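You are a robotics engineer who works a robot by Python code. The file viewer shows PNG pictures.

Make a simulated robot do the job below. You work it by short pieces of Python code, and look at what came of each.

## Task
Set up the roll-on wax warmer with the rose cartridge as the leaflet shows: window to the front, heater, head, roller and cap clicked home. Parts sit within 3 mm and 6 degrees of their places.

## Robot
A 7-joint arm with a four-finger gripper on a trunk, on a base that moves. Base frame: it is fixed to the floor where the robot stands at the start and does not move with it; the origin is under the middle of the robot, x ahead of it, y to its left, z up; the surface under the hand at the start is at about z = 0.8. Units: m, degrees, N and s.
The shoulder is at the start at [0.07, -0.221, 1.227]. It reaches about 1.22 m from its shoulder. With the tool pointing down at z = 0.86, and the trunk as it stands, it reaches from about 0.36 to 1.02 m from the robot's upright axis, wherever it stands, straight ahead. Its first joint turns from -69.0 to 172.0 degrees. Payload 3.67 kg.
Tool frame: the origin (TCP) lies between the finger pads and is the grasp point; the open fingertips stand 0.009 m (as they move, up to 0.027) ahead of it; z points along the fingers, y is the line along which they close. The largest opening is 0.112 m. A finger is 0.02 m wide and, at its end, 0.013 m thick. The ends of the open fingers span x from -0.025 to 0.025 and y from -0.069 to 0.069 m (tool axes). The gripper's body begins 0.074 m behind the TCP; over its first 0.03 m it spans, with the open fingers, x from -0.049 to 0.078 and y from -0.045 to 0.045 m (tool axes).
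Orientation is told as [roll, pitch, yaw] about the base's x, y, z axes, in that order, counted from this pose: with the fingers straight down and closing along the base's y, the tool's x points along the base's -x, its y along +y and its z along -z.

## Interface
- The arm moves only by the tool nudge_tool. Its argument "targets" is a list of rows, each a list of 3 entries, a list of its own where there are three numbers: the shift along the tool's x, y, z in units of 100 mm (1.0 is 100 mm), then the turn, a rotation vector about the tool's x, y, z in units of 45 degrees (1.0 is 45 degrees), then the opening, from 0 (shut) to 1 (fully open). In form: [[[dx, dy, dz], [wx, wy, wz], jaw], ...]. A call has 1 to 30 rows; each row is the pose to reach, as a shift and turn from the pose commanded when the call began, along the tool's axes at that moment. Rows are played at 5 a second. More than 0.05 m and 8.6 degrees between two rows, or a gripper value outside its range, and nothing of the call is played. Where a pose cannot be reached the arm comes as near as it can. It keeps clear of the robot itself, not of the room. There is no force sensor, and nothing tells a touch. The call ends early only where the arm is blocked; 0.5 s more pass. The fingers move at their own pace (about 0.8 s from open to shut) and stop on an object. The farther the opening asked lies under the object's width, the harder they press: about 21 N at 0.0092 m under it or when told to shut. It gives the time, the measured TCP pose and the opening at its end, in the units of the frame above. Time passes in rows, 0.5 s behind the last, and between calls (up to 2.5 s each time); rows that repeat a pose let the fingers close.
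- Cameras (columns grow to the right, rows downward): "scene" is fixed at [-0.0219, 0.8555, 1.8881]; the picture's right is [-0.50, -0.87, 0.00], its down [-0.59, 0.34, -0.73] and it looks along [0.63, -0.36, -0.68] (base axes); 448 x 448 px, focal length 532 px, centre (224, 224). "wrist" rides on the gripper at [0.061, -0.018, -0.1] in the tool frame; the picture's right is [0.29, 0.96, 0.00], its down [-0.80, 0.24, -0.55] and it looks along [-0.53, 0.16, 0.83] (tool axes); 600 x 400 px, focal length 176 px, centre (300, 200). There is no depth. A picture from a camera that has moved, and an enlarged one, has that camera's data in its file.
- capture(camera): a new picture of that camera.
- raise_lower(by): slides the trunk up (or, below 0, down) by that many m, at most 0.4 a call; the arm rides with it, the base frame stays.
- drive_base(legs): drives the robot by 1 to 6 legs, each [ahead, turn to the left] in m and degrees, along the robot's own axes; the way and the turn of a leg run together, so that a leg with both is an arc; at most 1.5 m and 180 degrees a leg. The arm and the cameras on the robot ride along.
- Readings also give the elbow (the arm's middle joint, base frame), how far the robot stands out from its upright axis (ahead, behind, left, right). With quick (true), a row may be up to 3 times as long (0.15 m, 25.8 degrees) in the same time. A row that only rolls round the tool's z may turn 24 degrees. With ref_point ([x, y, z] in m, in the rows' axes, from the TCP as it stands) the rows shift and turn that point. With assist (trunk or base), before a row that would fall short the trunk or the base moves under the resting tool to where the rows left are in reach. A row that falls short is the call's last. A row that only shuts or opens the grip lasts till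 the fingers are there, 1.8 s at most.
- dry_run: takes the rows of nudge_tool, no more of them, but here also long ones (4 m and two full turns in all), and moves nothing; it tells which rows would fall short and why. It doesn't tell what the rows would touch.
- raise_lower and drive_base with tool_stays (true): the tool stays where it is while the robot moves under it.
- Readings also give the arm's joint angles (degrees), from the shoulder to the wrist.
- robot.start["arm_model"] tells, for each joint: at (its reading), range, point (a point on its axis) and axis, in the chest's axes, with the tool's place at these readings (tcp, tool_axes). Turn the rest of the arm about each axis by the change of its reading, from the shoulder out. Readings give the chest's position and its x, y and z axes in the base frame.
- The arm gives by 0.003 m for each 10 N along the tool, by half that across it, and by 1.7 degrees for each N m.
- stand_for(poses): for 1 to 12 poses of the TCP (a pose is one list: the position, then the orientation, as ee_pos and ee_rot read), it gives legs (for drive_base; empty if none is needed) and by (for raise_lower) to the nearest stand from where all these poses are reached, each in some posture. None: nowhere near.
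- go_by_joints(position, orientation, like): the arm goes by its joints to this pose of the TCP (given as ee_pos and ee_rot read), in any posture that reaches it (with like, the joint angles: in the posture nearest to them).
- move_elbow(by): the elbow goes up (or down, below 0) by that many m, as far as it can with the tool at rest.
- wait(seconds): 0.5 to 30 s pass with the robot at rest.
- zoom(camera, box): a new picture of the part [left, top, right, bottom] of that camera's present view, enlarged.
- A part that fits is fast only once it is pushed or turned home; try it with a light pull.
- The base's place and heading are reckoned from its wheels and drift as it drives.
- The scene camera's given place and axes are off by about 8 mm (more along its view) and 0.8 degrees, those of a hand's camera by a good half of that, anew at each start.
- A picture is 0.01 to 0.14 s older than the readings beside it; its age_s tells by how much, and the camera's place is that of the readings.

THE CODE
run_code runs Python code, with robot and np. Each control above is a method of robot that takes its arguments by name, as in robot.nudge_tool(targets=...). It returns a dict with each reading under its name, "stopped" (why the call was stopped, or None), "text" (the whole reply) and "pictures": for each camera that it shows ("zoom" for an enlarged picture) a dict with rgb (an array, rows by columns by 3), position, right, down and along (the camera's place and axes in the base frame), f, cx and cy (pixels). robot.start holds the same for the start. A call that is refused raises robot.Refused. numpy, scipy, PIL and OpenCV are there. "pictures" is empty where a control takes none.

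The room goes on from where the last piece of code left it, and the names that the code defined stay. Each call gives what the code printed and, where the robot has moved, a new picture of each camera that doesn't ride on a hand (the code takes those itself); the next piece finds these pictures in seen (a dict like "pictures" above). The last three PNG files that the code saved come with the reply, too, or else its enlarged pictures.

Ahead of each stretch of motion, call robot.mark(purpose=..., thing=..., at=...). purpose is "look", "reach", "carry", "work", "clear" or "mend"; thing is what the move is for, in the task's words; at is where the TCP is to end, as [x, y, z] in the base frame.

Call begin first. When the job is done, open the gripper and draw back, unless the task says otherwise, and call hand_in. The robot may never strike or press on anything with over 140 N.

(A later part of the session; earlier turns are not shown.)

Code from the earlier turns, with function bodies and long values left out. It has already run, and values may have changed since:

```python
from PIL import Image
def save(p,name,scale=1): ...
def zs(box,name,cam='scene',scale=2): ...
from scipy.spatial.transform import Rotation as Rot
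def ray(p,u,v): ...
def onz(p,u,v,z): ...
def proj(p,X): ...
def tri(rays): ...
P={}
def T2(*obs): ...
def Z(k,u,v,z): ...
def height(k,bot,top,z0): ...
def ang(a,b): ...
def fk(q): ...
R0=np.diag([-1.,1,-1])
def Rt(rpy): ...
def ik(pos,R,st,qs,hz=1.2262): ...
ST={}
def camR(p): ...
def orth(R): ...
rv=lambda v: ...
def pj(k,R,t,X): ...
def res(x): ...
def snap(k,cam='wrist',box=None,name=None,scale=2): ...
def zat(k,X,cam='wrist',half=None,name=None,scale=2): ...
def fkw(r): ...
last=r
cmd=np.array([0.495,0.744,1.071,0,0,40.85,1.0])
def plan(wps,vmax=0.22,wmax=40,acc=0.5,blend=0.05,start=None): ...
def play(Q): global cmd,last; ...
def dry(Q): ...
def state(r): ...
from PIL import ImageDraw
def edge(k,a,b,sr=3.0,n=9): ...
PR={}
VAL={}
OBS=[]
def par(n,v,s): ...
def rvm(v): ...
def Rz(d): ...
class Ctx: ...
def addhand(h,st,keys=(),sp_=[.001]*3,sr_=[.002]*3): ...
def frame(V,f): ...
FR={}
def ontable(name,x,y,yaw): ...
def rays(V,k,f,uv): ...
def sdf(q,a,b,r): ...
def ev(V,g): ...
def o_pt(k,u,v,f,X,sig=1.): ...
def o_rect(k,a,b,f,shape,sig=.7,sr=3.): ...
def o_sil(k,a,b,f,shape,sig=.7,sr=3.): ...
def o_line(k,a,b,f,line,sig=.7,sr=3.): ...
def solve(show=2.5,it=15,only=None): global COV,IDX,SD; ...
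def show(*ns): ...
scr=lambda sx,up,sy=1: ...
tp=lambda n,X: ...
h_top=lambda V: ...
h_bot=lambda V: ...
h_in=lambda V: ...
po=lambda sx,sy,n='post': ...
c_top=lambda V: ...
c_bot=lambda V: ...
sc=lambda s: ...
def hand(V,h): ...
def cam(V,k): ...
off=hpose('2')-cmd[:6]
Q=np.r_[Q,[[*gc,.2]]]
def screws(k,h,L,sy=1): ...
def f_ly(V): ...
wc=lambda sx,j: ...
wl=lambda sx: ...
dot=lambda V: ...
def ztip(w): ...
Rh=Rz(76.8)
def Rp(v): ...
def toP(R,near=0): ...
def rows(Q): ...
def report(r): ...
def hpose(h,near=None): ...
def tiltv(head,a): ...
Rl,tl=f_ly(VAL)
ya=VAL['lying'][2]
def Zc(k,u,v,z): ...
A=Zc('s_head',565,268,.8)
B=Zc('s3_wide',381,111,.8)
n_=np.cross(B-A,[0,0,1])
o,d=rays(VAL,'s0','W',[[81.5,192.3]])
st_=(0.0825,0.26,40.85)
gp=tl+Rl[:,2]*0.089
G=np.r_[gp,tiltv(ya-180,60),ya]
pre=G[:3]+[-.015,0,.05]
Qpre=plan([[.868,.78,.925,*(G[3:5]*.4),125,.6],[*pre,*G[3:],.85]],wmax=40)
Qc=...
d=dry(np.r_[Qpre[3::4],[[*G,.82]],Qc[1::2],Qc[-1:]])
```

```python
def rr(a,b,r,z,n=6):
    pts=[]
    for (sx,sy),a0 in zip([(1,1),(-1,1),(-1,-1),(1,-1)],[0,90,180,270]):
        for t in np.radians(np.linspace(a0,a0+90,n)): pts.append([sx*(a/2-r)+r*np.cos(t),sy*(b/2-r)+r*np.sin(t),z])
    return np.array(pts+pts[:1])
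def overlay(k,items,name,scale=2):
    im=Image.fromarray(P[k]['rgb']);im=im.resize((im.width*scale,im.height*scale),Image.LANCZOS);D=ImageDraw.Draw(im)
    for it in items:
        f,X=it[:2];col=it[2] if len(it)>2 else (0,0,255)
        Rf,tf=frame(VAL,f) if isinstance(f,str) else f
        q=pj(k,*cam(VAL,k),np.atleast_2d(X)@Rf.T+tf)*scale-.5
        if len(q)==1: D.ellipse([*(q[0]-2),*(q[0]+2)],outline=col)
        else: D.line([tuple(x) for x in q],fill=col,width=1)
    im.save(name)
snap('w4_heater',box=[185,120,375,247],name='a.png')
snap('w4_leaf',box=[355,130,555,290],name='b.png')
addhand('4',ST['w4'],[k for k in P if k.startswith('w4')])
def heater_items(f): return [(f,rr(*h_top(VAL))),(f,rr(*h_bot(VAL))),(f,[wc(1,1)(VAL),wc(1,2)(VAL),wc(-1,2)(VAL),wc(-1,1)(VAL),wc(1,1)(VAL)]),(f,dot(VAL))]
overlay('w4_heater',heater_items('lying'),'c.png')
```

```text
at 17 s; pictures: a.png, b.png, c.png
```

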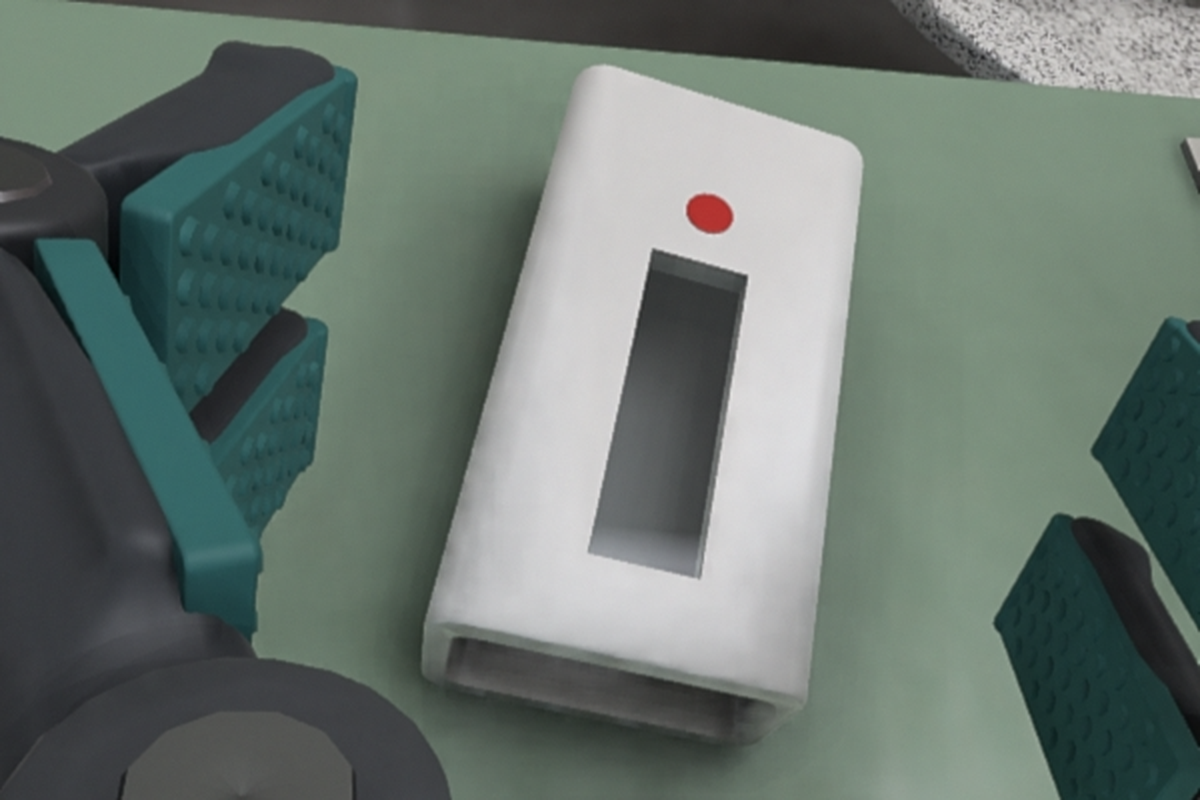

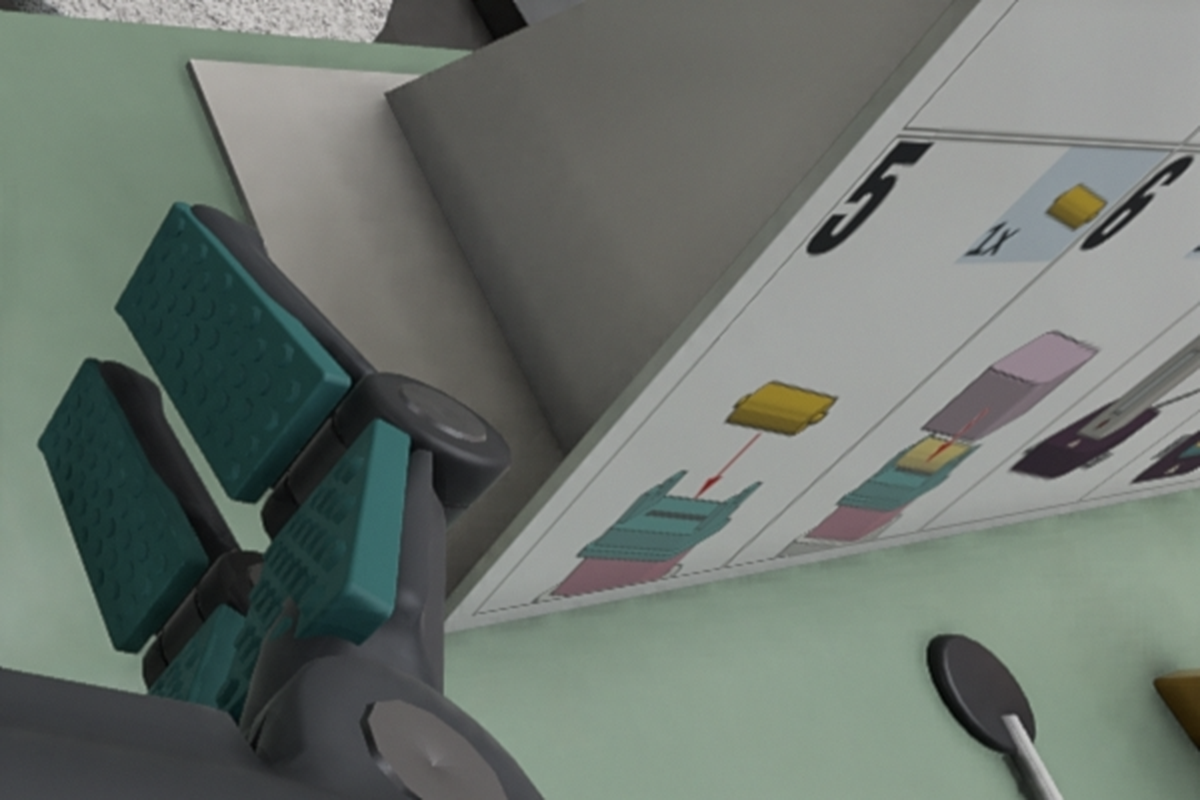

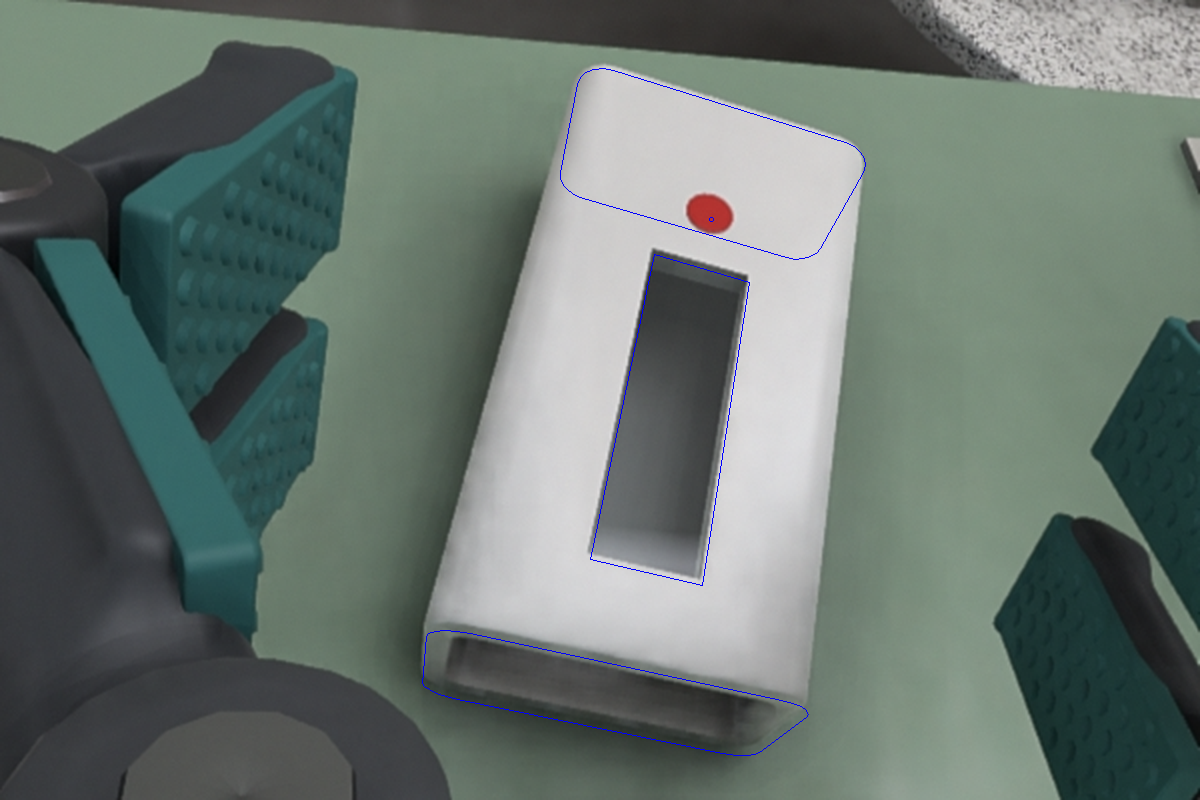

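```python
def heater_win(k,f,L,d=None):
    for q,(sx,j) in zip(L,[(1,1),(-1,1),(-1,2),(1,2)]):
        if q: o_pt(k,*q,f,wc(sx,j))
    if d: o_pt(k,*d,f,dot)
heater_win('w4_heater','lying',[(652,248),(748,275),(701,578),(588,553)],(710,213))
o_sil('w4_heater',(565,110),(430,600),'lying',h_top,1);o_sil('w4_heater',(860,190),(810,680),'lying',h_top,1)
o_rect('w4_heater',(630,72),(830,134),'lying',h_bot,1);o_rect('w4_heater',(470,641),(740,697),'lying',h_in,1.5)
par('lf',[1.051,.651,.801],.02)
o_pt('w4_leaf',191,60,'W',lambda V:V['lf']);o_pt('s4_heater',587,202,'W',lambda V:V['lf']);o_pt('s2_heater',622,213,'W',lambda V:V['lf'])
par('tip4',[.0476,.016],[.001,.01])
for k,u,v,X in [('w4_heater',357,73,[.025,-1]),('w4_heater',339,247,[.005,-1]),('w4_heater',328,324,[-.005,-1]),('w4_heater',313,462,[-.025,-1]),('w4_heater',1168,318,[.025,1]),('w4_heater',1091,451,[.005,1]),('w4_heater',1054,515,[-.005,1]),('w4_heater',993,622,[-.025,1])]: o_pt(k,u,v,'H4',tp('tip4',X),2.)
solve();show('mount','zt','H4','hd','hi','lying','tip0','tip2','tip4');print(hpose('4')-cmd[:6])
Rl,tl=f_ly(VAL);ya=VAL['lying'][2];gp=tl+Rl[:,2]*0.089;gp[2]=VAL['zt'][0]+.038
G=np.r_[gp,tiltv(ya-180,60),ya];off=hpose('4')-cmd[:6];off[3:]=0;gc=G-off;print(gc)
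robot.mark(purpose='mend',thing='heater',at=list(map(float,G[:3])))
r=play(plan([[*gc,.85]],vmax=.06,acc=.2))
snap('w5_heater',box=[185,120,415,273],name='a.png')
zat('s5_heater',[.89,.787,.86],'scene',half=60,name='c.png')
```

```text
iters 4 rms 0.44 282
mount [ 0.0012 -0.0023 -0.0061 -0.0115 -0.0009 -0.0047] +- [0.0004 0.0003 0.0008 0.0015 0.0018 0.0016]
zt [0.7999] +- [0.0011]
H4 [-0.0005 -0.0005 -0.0002  0.      0.     -0.0003] +- [0.0008 0.0007 0.0007 0.002  0.0019 0.0018]
hd [0.0594 0.0377 0.0061 0.1143] +- [0.0003 0.0003 0.0007 0.0005]
hi [0.0525 0.0263] +- [0.0004 0.0002]
lying [  0.9986   0.7881 180.6294] +- [0.001  0.0007 0.1559]
tip0 [0.0564 0.009 ] +- [0.0003 0.0006]
tip2 [0.0364 0.0225] +- [0.0003 0.0008]
tip4 [0.048  0.0163] +- [0.0003 0.0008]
[-0.0008 -0.0006 -0.0007 -0.3067  0.0992 -0.1796]
[  0.9105   0.7876   0.8386   0.6591 -59.9964 180.6294]
cmd [  0.9105   0.7876   0.8386   0.6591 -59.9964 180.6294   0.85  ] 
 ee-cmd mm [-0.9 -0.2 -0.2] fk-cmd [-1.4 -0.2  1. ] rot-cmd [-0.26  0.1  -0.19] w 0.0952 q [107.5, -11.4, 8.4, 76.9, -106.4, -50.1, -35.7] chest [0.0815, 0.2605, 1.227] t 18.7  None
at 19 s; pictures: scene, a.png, c.png
```

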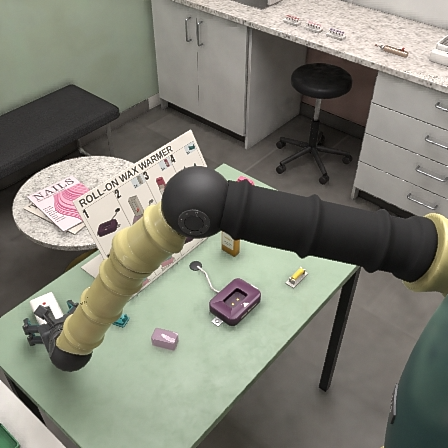

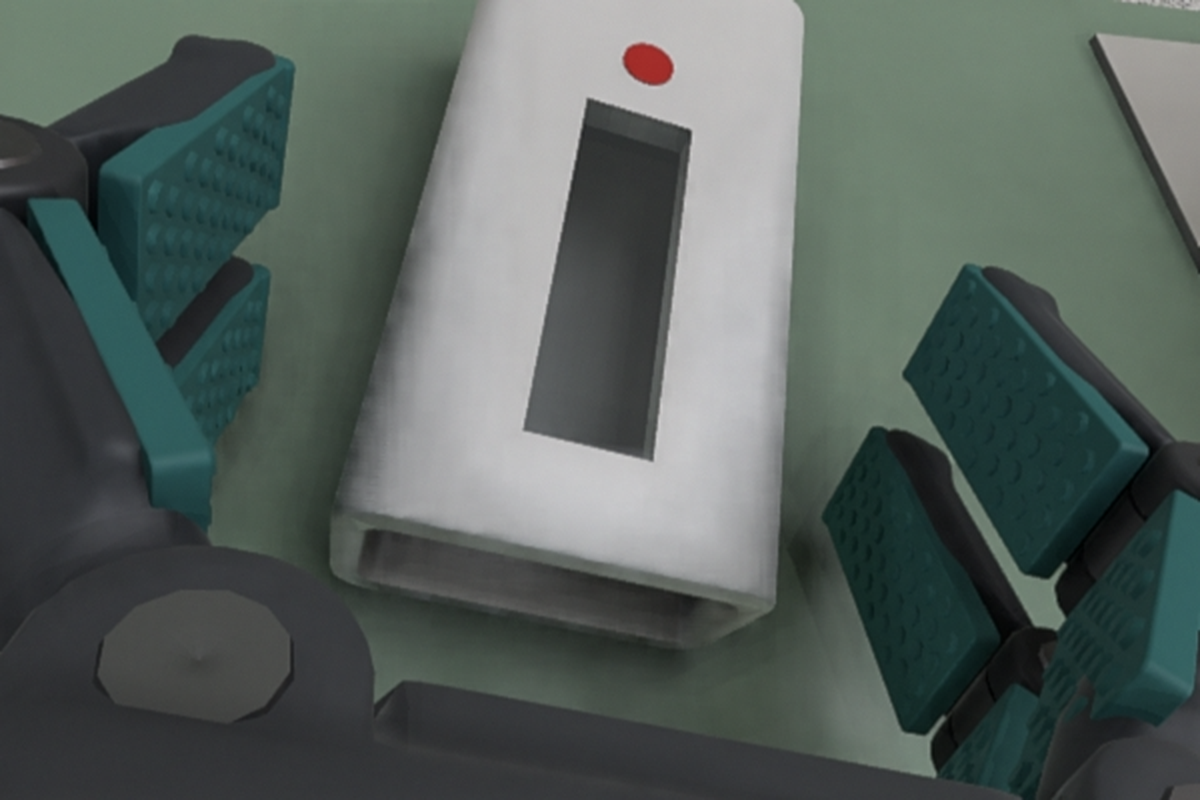

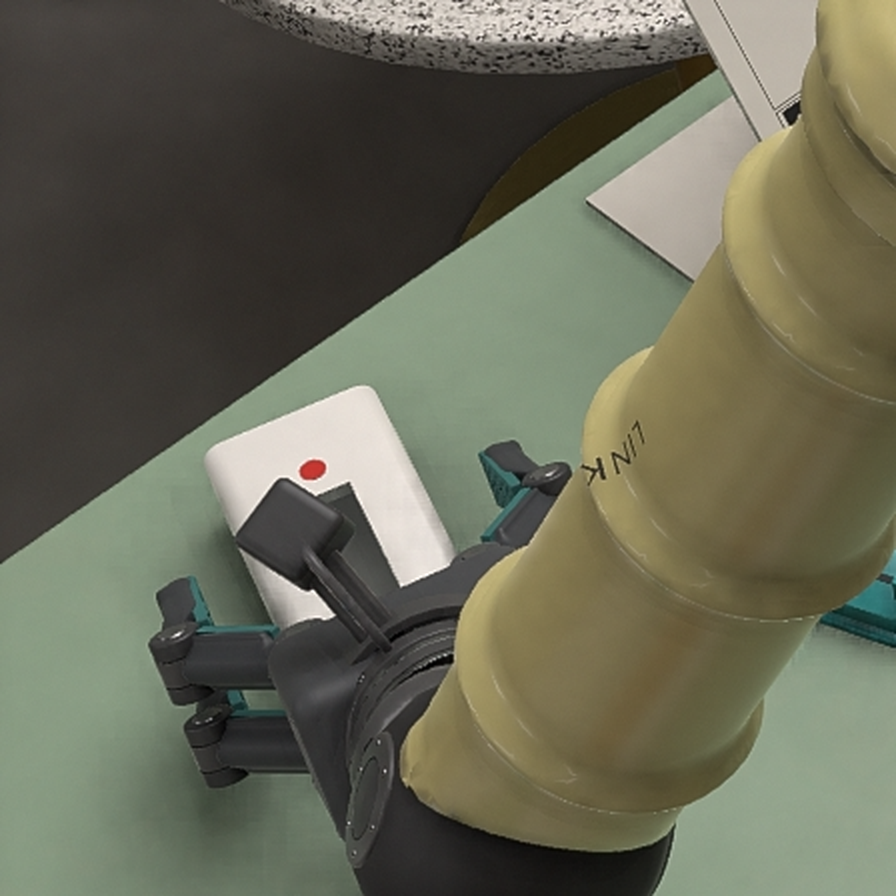

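```python
addhand('5',ST['w5_heater'],['w5_heater'])
heater_win('w5_heater','lying',[(587,98),(692,130),(654,462),(524,430)],(648,64))
o_pt('w5_heater',1098,34,'W',lambda V:V['lf']);o_pt('s5_heater',313,469,'lying',dot);o_pt('s5_heater',351,481,'lying',wc(-1,1))
solve();print(hpose('5'),hpose('5')-cmd[:6])
def grip(ws): return play([[*cmd[:6],w/.112] for w in ws])
robot.mark(purpose='mend',thing='heater',at=list(map(float,G[:3])))
r=grip([.064,.056,.046])
snap('w6_heater',box=[175,95,415,255],name='a.png')
zat('s6_heater',[.89,.787,.86],'scene',half=60,name='c.png')
```

```text
iters 3 rms 0.44 298
[  0.9092   0.7871   0.8382   0.3649 -59.8797 180.3942] [-0.0012 -0.0005 -0.0004 -0.2941  0.1167 -0.2352]
cmd [  0.9105   0.7876   0.8386   0.6591 -59.9964 180.6294   0.4107] 
 ee-cmd mm [ 0.9 -0.6  0.1] fk-cmd [-0.6 -0.6 -0.9] rot-cmd [-0.14  0.1  -0.13] w 0.06 q [107.2, -11.1, 8.7, 76.7, -106.8, -50.4, -35.8] chest [0.0816, 0.2605, 1.2275] t 20.2  None
at 20 s; pictures: scene, a.png, c.png
```

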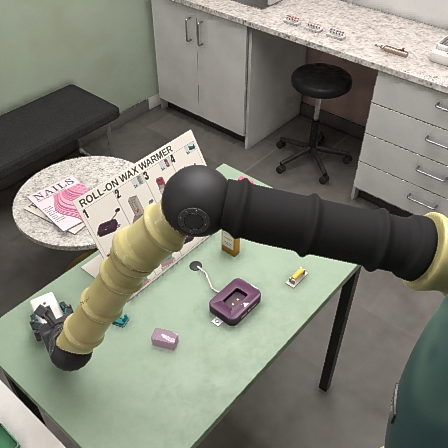

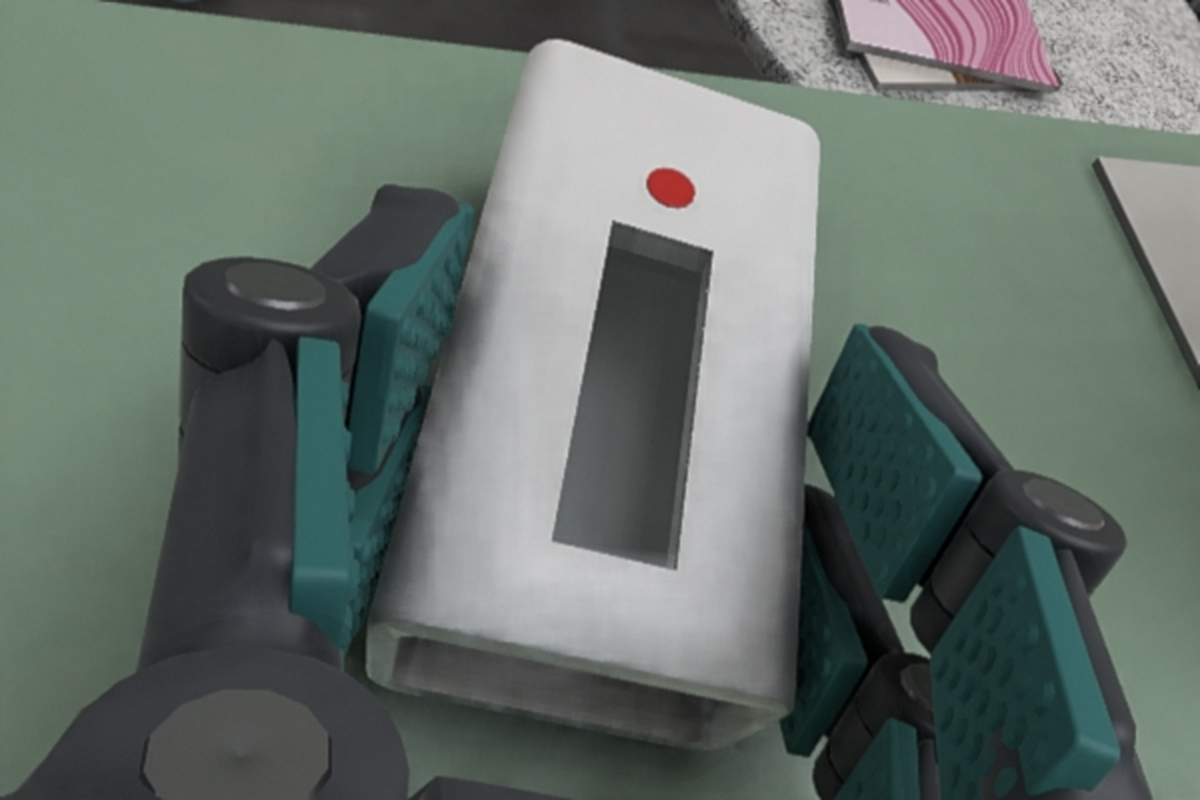

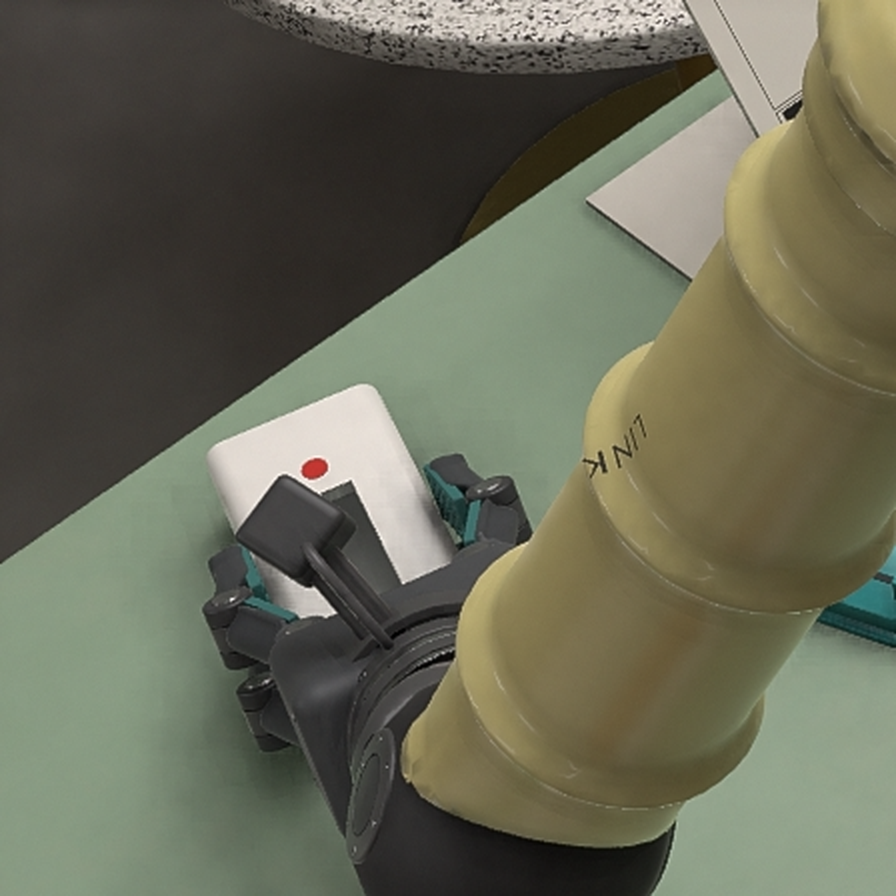

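```python
def inhand(name,R,t,hs):
    """a held part: pose in the tool frame; frames name+h for each hand pose h"""
    par(name,np.zeros(6),[.01]*3+[.15]*3)
    def rel(V): x=V[name];return rvm(x[3:])@R,t+x[:3]
    REL[name]=rel
    for h in hs: bind(name,h)
def bind(name,h):
    def f(V):
        Rh,th=hand(V,h);Rr,tr=REL[name](V);return Rh@Rr,th+Rh@tr
    FR[name+'@'+h]=f
REL={}
addhand('6',ST['w6_heater'],['w6_heater'])
Rh,th=hand(VAL,'6');Rl,tl=f_ly(VAL);inhand('gh',Rh.T@Rl,Rh.T@(tl-th),['6'])
heater_win('w6_heater','gh@6',[(612,220),(713,251),(678,570),(552,540)],(671,188))
o_sil('w6_heater',(520,80),(480,210),'gh@6',h_top,1);o_sil('w6_heater',(819,170),(810,390),'gh@6',h_top,1)
o_rect('w6_heater',(580,46),(790,116),'gh@6',h_bot,1);o_rect('w6_heater',(420,641),(730,703),'gh@6',h_in,1.5)
o_pt('w6_heater',1098,157,'W',lambda V:V['lf']);o_pt('s6_heater',315,468,'gh@6',dot)
par('sock',[.062,.04,.007,.03],[.004,.004,.002,.005]);par('pin',[.01,.014],[.002,.005]);par('tri',[.008,.0255,.0375],.005)
so=lambda V:V['sock']
for a,b in [((350,447),(485,321)),((535,320),(612,370)),((350,483),(415,528)),((620,407),(595,435))]: o_rect('s_base',a,b,'base',so,1)
pin=lambda s:(lambda V:[s*V['pin'][0],0,V['pin'][1]])
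o_pt('s_base',451.5,502,'base',pin(1));o_pt('s_base',510,447.5,'base',pin(-1))
trp=lambda s:(lambda V:[s*V['tri'][0],V['tri'][2 if s else 1],V['sock'][3]])
o_pt('s_base',578,488,'base',trp(0));o_pt('s_base',643,492,'base',trp(-1));o_pt('s_base',595,538,'base',trp(1));o_pt('w0_base',686,297,'base',trp(1))
solve();show('gh','base','sock','pin','tri','zt');print(REL['gh'](VAL))
def place(name,Rw_,tw,near):
    Rr,tr=REL[name](VAL);Rh=Rw_@Rr.T;return np.r_[tw-Rh@tr,toP(Rh,near)]
Rb=Rz(VAL['base'][2]+180);cb=np.r_[VAL['base'][:2],0]   # heater frame: window (-y) to the front
T=place('gh',Rb,cb+[0,0,.86],18);print(T)
j=cmd[6]
Qc=plan([[*(cmd[:3]+[-.01,0,.06]),*cmd[3:6],j,.15],[.80,.68,.98,*tiltv(5,48),130,j],[*(T[:3]+[0,.02,.02]),*T[3:5],T[5]+8,j],[*T,j,.1]],wmax=40,blend=.08)
d=dry(Qc);print(len(Qc))
```

```text
iters 4 rms 0.43 340
gh [ 0.0006 -0.0003  0.0007  0.0057 -0.0047  0.0018] +- [0.0004 0.0003 0.0011 0.0063 0.0093 0.0092]
base [  0.7424   0.3624 108.1421] +- [0.001  0.0013 0.1786]
sock [0.061  0.0389 0.007  0.0296] +- [0.0005 0.0005 0.002  0.0005]
pin [0.01   0.0135] +- [0.0003 0.0007]
tri [0.0083 0.0262 0.0374] +- [0.0003 0.0005 0.0003]
zt [0.8003] +- [0.0009]
(array([[ 0.0004, -0.8675, -0.4974],
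       [-1.    , -0.0044,  0.0069],
       [-0.0082,  0.4974, -0.8675]]), array([ 0.0278, -0.0007,  0.0862]))
[  0.7246   0.3565   0.9486   9.7538 -28.1933  18.2897]
26 every row is in reach
26
at 20 s; pictures: scene
```

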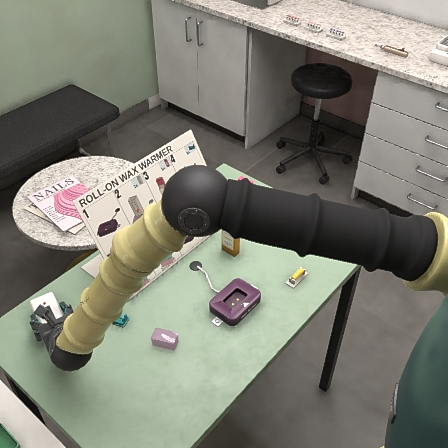

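```python
LA=np.array([.8951,.5987,.8]);LT=np.array([.9893,.6305,1.118]);Lu=np.array([np.cos(np.radians(-71.4)),np.sin(np.radians(-71.4)),0])
def leafdist(X):
    e=(LT-LA);L=np.linalg.norm(e);e=e/L;d=X-LA;a=np.clip(d@Lu,0,.44);b=np.clip(d@e,0,L)
    return np.linalg.norm(d-a[:,None]*Lu-b[:,None]*e,axis=1).min()
def handpts(w):
    h=w/2;z=ztip(w)
    return np.array([[x,s*y,zz] for s in(-1,1) for x,y,zz in [(.025,h+.013,z),(-.025,h+.013,z),(.028,h+.022,z-.045),(-.028,h+.022,z-.045),(.03,.045,-.074),(-.05,.045,-.08),(-.05,.045,-.14),(.03,.045,-.14),(.05,.03,-.22),(-.05,.03,-.22)]]+[[.08,-.035,-.1],[.08,0,-.1],[.085,-.02,-.125]])
def clear(Q,name=None,box=None):
    out=[]
    for q in Q:
        R=Rp(q[3:6]);X=handpts(q[6]*.112)
        if name: Rr,tr=REL[name](VAL);X=np.r_[X,box@Rr.T+tr]
        X=X@R.T+q[:3];out.append([leafdist(X),X[:,2].min()])
    print('leaflet',np.round(np.array(out)[:,0],3));print('lowest',np.round(np.array(out)[:,1],3));return np.array(out)
o=clear(Qc,'gh',np.r_[rr(*h_top(VAL)),rr(*h_bot(VAL))])
if o[:,0].min()>.04 and o[3:,1].min()>.845:
    robot.mark(purpose='carry',thing='heater',at=list(map(float,T[:3]-[0,0,.046])))
    r=play(Qc)
    snap('w7',name='a.png')
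    zat('s7',[.742,.362,.87],'scene',half=45,name='c.png')
```

```text
leaflet [0.136 0.135 0.13  0.117 0.104 0.083 0.067 0.061 0.063 0.063 0.06  0.06
 0.065 0.078 0.091 0.105 0.12  0.134 0.149 0.164 0.179 0.194 0.205 0.208
 0.21  0.21 ]
lowest [0.81  0.836 0.861 0.87  0.876 0.882 0.889 0.895 0.899 0.9   0.897 0.893
 0.89  0.886 0.883 0.881 0.879 0.878 0.877 0.877 0.877 0.877 0.877 0.872
 0.864 0.86 ]
cmd [  0.7246   0.3565   0.9486   9.7538 -28.1933  18.2897   0.4107] 
 ee-cmd mm [ 1.3 -0.2 -2.2] fk-cmd [ 0.5 -1.4 -0.9] rot-cmd [-0.25 -0.05 -0.04] w 0.06 q [138.5, 61.1, 19.3, 142.1, -130.7, -63.0, 109.0] chest [0.0827, 0.2605, 1.2279] t 25.8  None
at 26 s; pictures: scene, a.png, c.png
```

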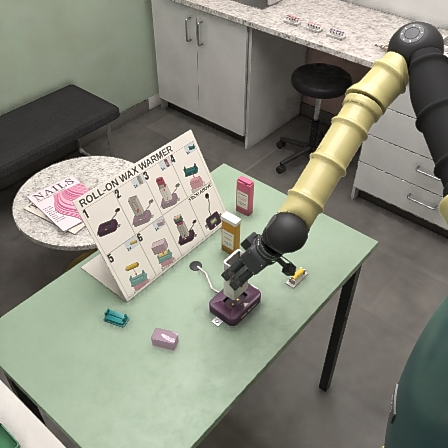

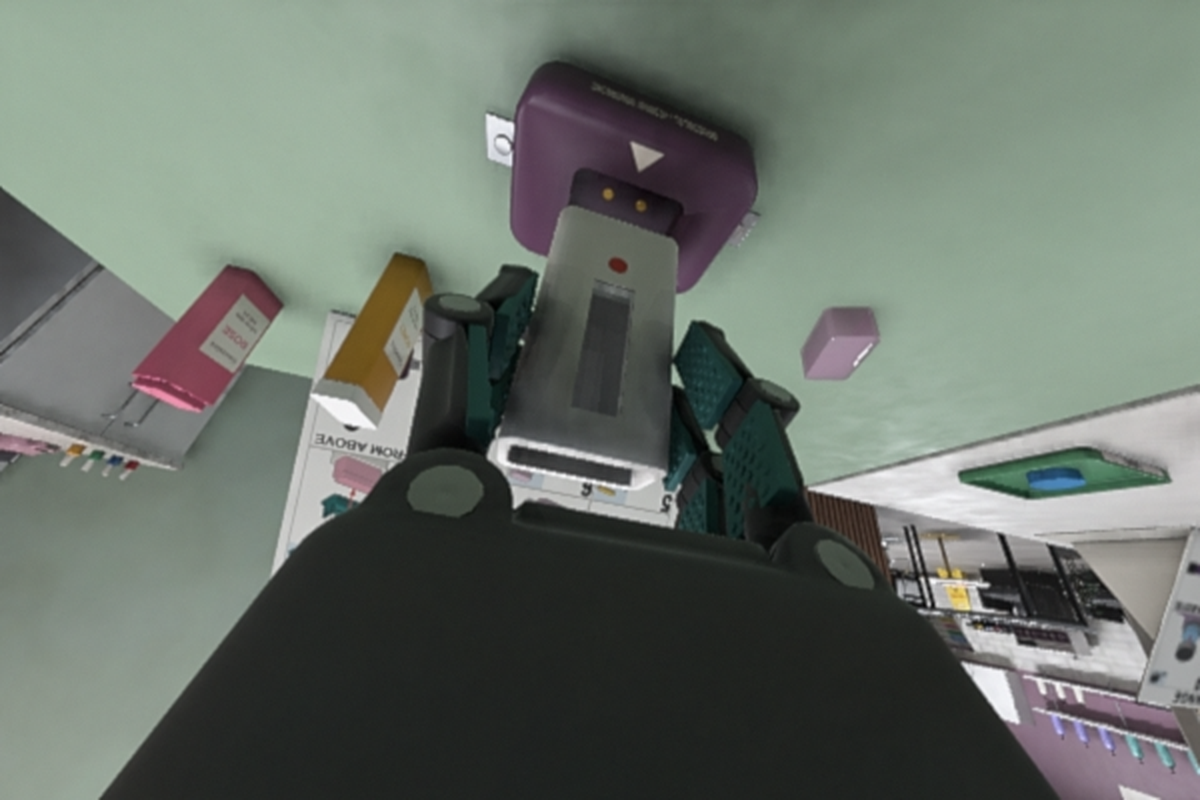

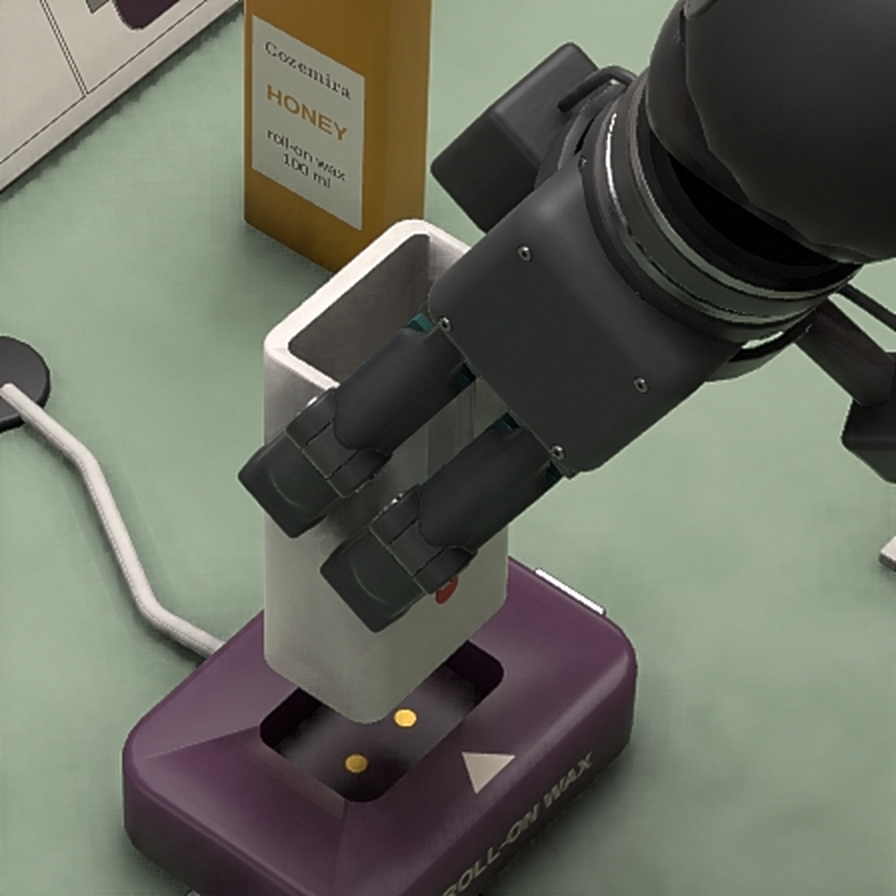

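```python
snap('w7_heater',box=[175,95,415,255],name='b.png')
snap('w7_base',box=[235,30,395,137],name='a.png')
snap('w7_rose',box=[40,120,175,210],name='c.png')
snap('w7_cap',box=[375,140,475,207])
```

```text
at 26 s; pictures: b.png, a.png, c.png
```

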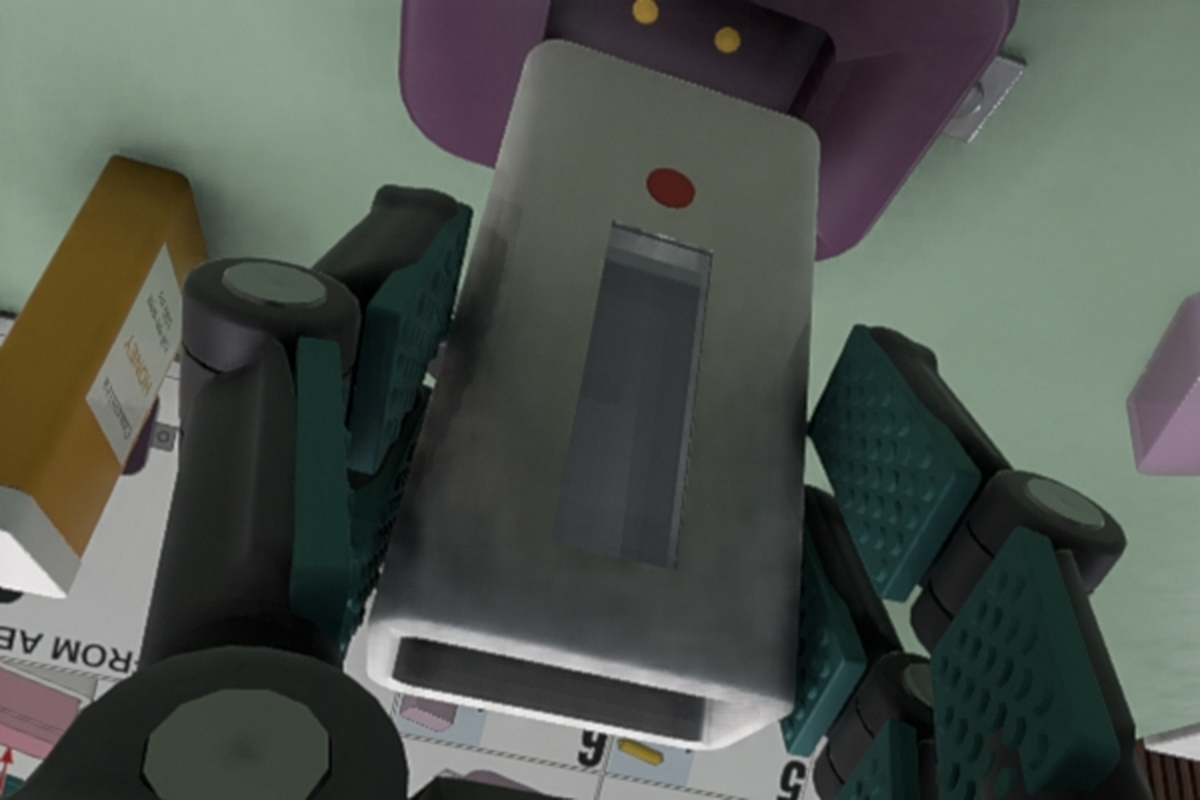

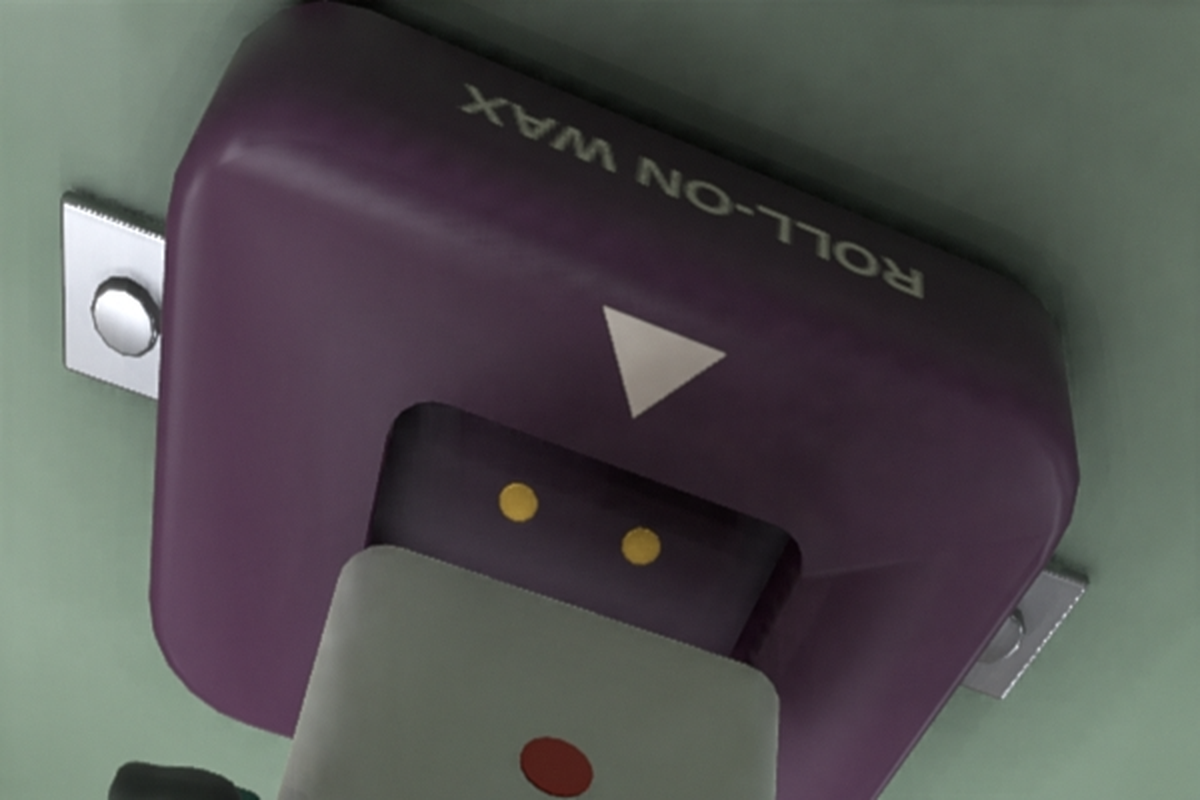

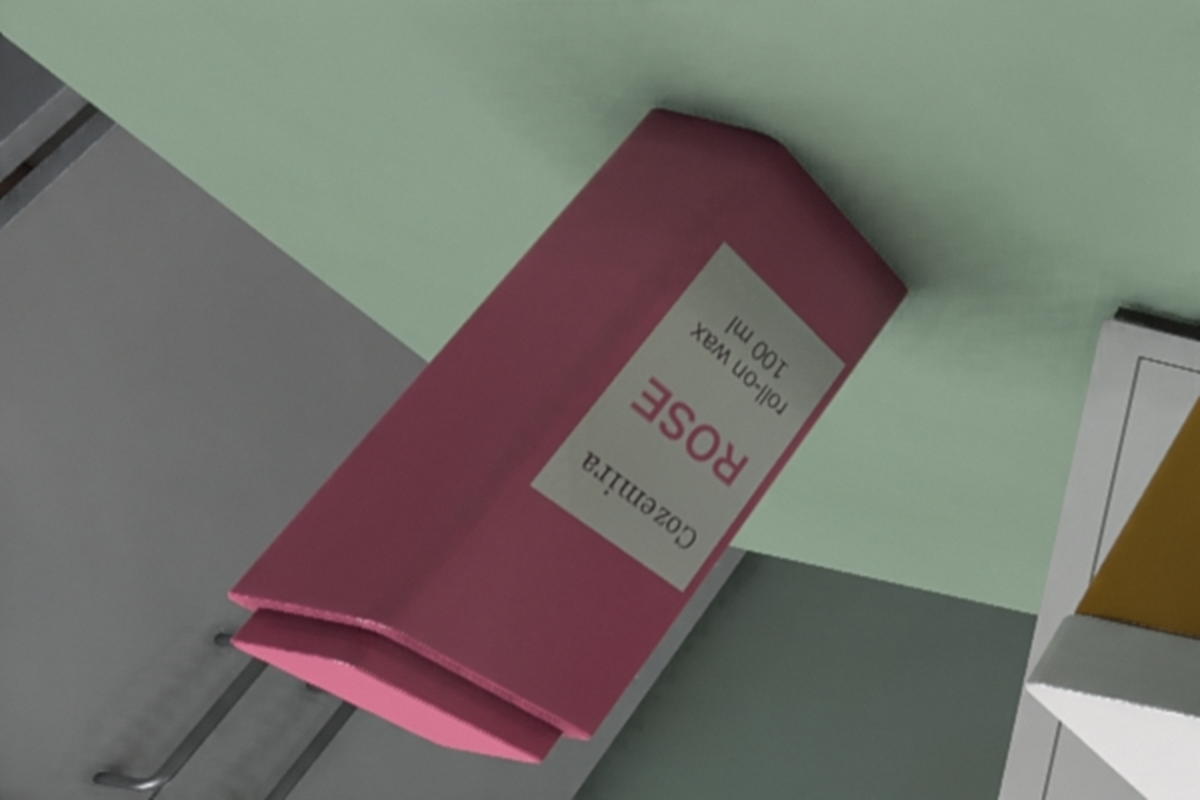

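```python
addhand('7',ST['w7'],[k for k in P if k.startswith('w7')]);bind('gh','7')
k='w7_base'
o_pt(k,518.5,502,'base',pin(-1));o_pt(k,641,546,'base',pin(1));o_pt(k,633,419,'base',trp(0));o_pt(k,603,305,'base',trp(-1));o_pt(k,727,355,'base',trp(1))
o_pt(k,62,201,'base',po(-1,1,'tab'),1.5);o_pt(k,64,367,'base',po(-1,-1,'tab'),1.5);o_pt(k,1087,582,'base',po(1,1,'tab'),1.5);o_pt(k,1003,698,'base',po(1,-1,'tab'),1.5);o_pt(k,123,318,'base',sc(-1),1.5)
for a,b in [((460,407),(770,523)),((386,445),(368,535)),((796,584),(755,655))]: o_rect(k,a,b,'base',so,1)
o_rect(k,(410,550),(740,660),'gh@7',h_bot,1);o_pt(k,556,767,'gh@7',dot)
o_rect('w7_heater',(410,639),(695,697),'gh@7',h_in,1.5)
k='s7'
screws(k,'H7',[(524,253),(641,384),(445,324),(558,453)])
o_rect(k,(275,325),(390,228),'gh@7',h_top,1);o_rect(k,(297,338),(400,243),'gh@7',h_in,1);o_rect(k,(300,359),(335,381),'gh@7',h_in,1)
o_rect(k,(278,680),(343,715),'gh@7',h_bot,.7);o_rect(k,(395,712),(495,622),'gh@7',h_bot,.7)
o_sil(k,(264,365),(264,435),'gh@7',h_top);o_sil(k,(264,540),(264,650),'gh@7',h_top);o_sil(k,(508,540),(507,595),'gh@7',h_top)
o_pt(k,356,763,'base',pin(1));o_pt(k,406,718,'base',pin(-1))
# rose
ontable('rose',1.03,.15,200);par('rd',[.05,.024,.004,.117],[.003,.003,.002,.01]);par('rn',[.044,.018,.004,.125],[.003,.003,.002,.01]);par('lab',[.02,.025,.085],.01)
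r_top=lambda V:V['rd'];r_bot=lambda V:[*V['rd'][:3],0];r_nk=lambda V:V['rn']
lb=lambda sx,j:(lambda V:[sx*V['lab'][0],-V['rd'][1]/2,V['lab'][j]])
for k,L in [('s_rose',[(344,537),(471,599),(478,416),(349,356)]),('w7_rose',[(845,364),(724,242),(530,485),(683,593)])]:
    for q,(sx,j) in zip(L,[(-1,1),(1,1),(1,2),(-1,2)]): o_pt(k,*q,'rose',lb(sx,j))
k='s_rose'
o_sil(k,(342,260),(334,590),'rose',r_top);o_sil(k,(553,290),(535,620),'rose',r_top)
for a,b in [((415,191),(530,248)),((362,212),(388,191)),((370,228),(480,284)),((510,283),(535,262))]: o_rect(k,a,b,'rose',r_nk,1)
for a,b in [((345,608),(470,670)),((497,668),(528,640))]: o_rect(k,a,b,'rose',r_bot,1.5)
o_rect(k,(355,254),(480,314),'rose',r_top,2)
k='w7_rose'
o_sil(k,(645,118),(240,582),'rose',r_top);o_sil(k,(900,300),(600,725),'rose',r_top)
for a,b in [((670,108),(750,127)),((790,152),(895,274))]: o_rect(k,a,b,'rose',r_bot,1.5)
for a,b in [((260,657),(420,739)),((460,750),(525,762)),((370,673),(520,750))]: o_rect(k,a,b,'rose',r_nk,1.5)
o_rect(k,(400,640),(560,727),'rose',r_top,2)
solve();show('mount','zt','H7','gh','hd','hi','base','sock','pin','rose','rd','rn','lab')
def relpose(f,g):
    R1,t1=frame(VAL,f);R2,t2=frame(VAL,g);return R2.T@(t1-t2),Rot.from_matrix(R2.T@R1).as_euler('xyz',degrees=True)
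def relsd(f,g):
    J=[]
    for n in IDX:
        for j in range(len(VAL[n])):
            a=np.r_[relpose(f,g)];h=PR[n][1][j]*1e-4;VAL[n][j]+=h;J.append((np.r_[relpose(f,g)]-a)/h);VAL[n][j]-=h
    J=np.array(J).T;return np.sqrt(np.diag(J@COV@J.T))
FR['seat']=lambda V:(Rz(V['base'][2]+180),np.array([*V['base'][:2],V['zt'][0]]))
print(relpose('gh@7','seat'),relsd('gh@7','seat'));print(hpose('7')-cmd[:6])
```

```text
iters 15 rms 0.58 450
  res 216 s_rose rose rect [354. 256. 480. 314.] [-1.8 -2.8]
  res 219 w7_rose rose rect [670. 110. 750. 129.] [-3.5 -1.3]
  res 220 w7_rose rose rect [790. 152. 895. 274.] [-2.5 -1.8]
  res 224 w7_rose rose rect [399. 643. 559. 729.] [-2.9  3.9]
mount [ 0.0013 -0.0024 -0.0062 -0.0119 -0.0019 -0.0053] +- [0.0003 0.0003 0.0007 0.0012 0.0013 0.0013]
zt [0.8001] +- [0.0007]
H7 [-0.0003 -0.0001  0.0004  0.     -0.      0.0019] +- [0.0007 0.0008 0.0005 0.0012 0.0012 0.0013]
gh [ 0.0006 -0.      0.0011  0.0011 -0.0009 -0.0041] +- [0.0003 0.0002 0.0007 0.0038 0.0034 0.0046]
hd [0.0595 0.0376 0.0064 0.1144] +- [0.0002 0.0003 0.0004 0.0003]
hi [0.0524 0.0263] +- [0.0004 0.0002]
base [  0.7424   0.3627 108.174 ] +- [0.0007 0.0008 0.1209]
sock [0.0606 0.0391 0.0079 0.0296] +- [0.0003 0.0004 0.0015 0.0004]
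pin [0.01   0.0137] +- [0.0002 0.0004]
rose [  1.0403   0.1405 200.085 ] +- [0.0011 0.0012 0.4537]
rd [0.0491 0.0239 0.0017 0.1138] +- [0.0009 0.0004 0.0009 0.0007]
rn [0.0445 0.0187 0.0041 0.1253] +- [0.0006 0.0007 0.0019 0.0003]
lab [0.0202 0.0254 0.0854] +- [0.0002 0.0004 0.0004]
(array([0.0013, 0.0004, 0.0581]), array([-0.2459, -0.1631,  0.41  ])) [0.0002 0.0002 0.0004 0.1919 0.1402 0.3124]
[ 0.0007 -0.0007 -0.0014 -0.1912 -0.0325  0.0737]
at 26 s; pictures: none, as the robot has not moved
```

```python
def corr(f,g,tgt,rotgain=1.):
    """commanded pose that brings held frame f to pose tgt (xyz, no turn) in frame g"""
    R1,t1=frame(VAL,f);R2,t2=frame(VAL,g);dR=rvm(Rot.from_matrix(R2@R1.T).as_rotvec()*rotgain)
    return np.r_[t2+R2@np.array(tgt)+dR@(cmd[:3]-t1),toP(dR@Rp(cmd[3:6]),cmd[5])]
T=corr('gh@7','seat',[0,0,.033]);print(T)
robot.mark(purpose='carry',thing='heater',at=list(map(float,T[:3]-[0,0,.02])))
r=play(plan([[*T,cmd[6]]],vmax=.04,acc=.15))
snap('w8_base',box=[235,40,405,153],name='a.png')
zat('s8',[.742,.362,.855],'scene',half=37.4,name='c.png')
```

```text
[  0.7235   0.3573   0.9234   9.7695 -28.4499  17.8372]
cmd [  0.7235   0.3573   0.9234   9.7695 -28.4499  17.8372   0.4107] 
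 ee-cmd mm [ 3.  -0.2 -0.1] fk-cmd [ 1.8 -1.3 -0.7] rot-cmd [-0.07 -0.05 -0.08] w 0.06 q [134.1, 60.5, 20.0, 141.3, -134.6, -62.7, 112.2] chest [0.0827, 0.2606, 1.2278] t 27.3  None
at 27 s; pictures: scene, a.png, c.png
```

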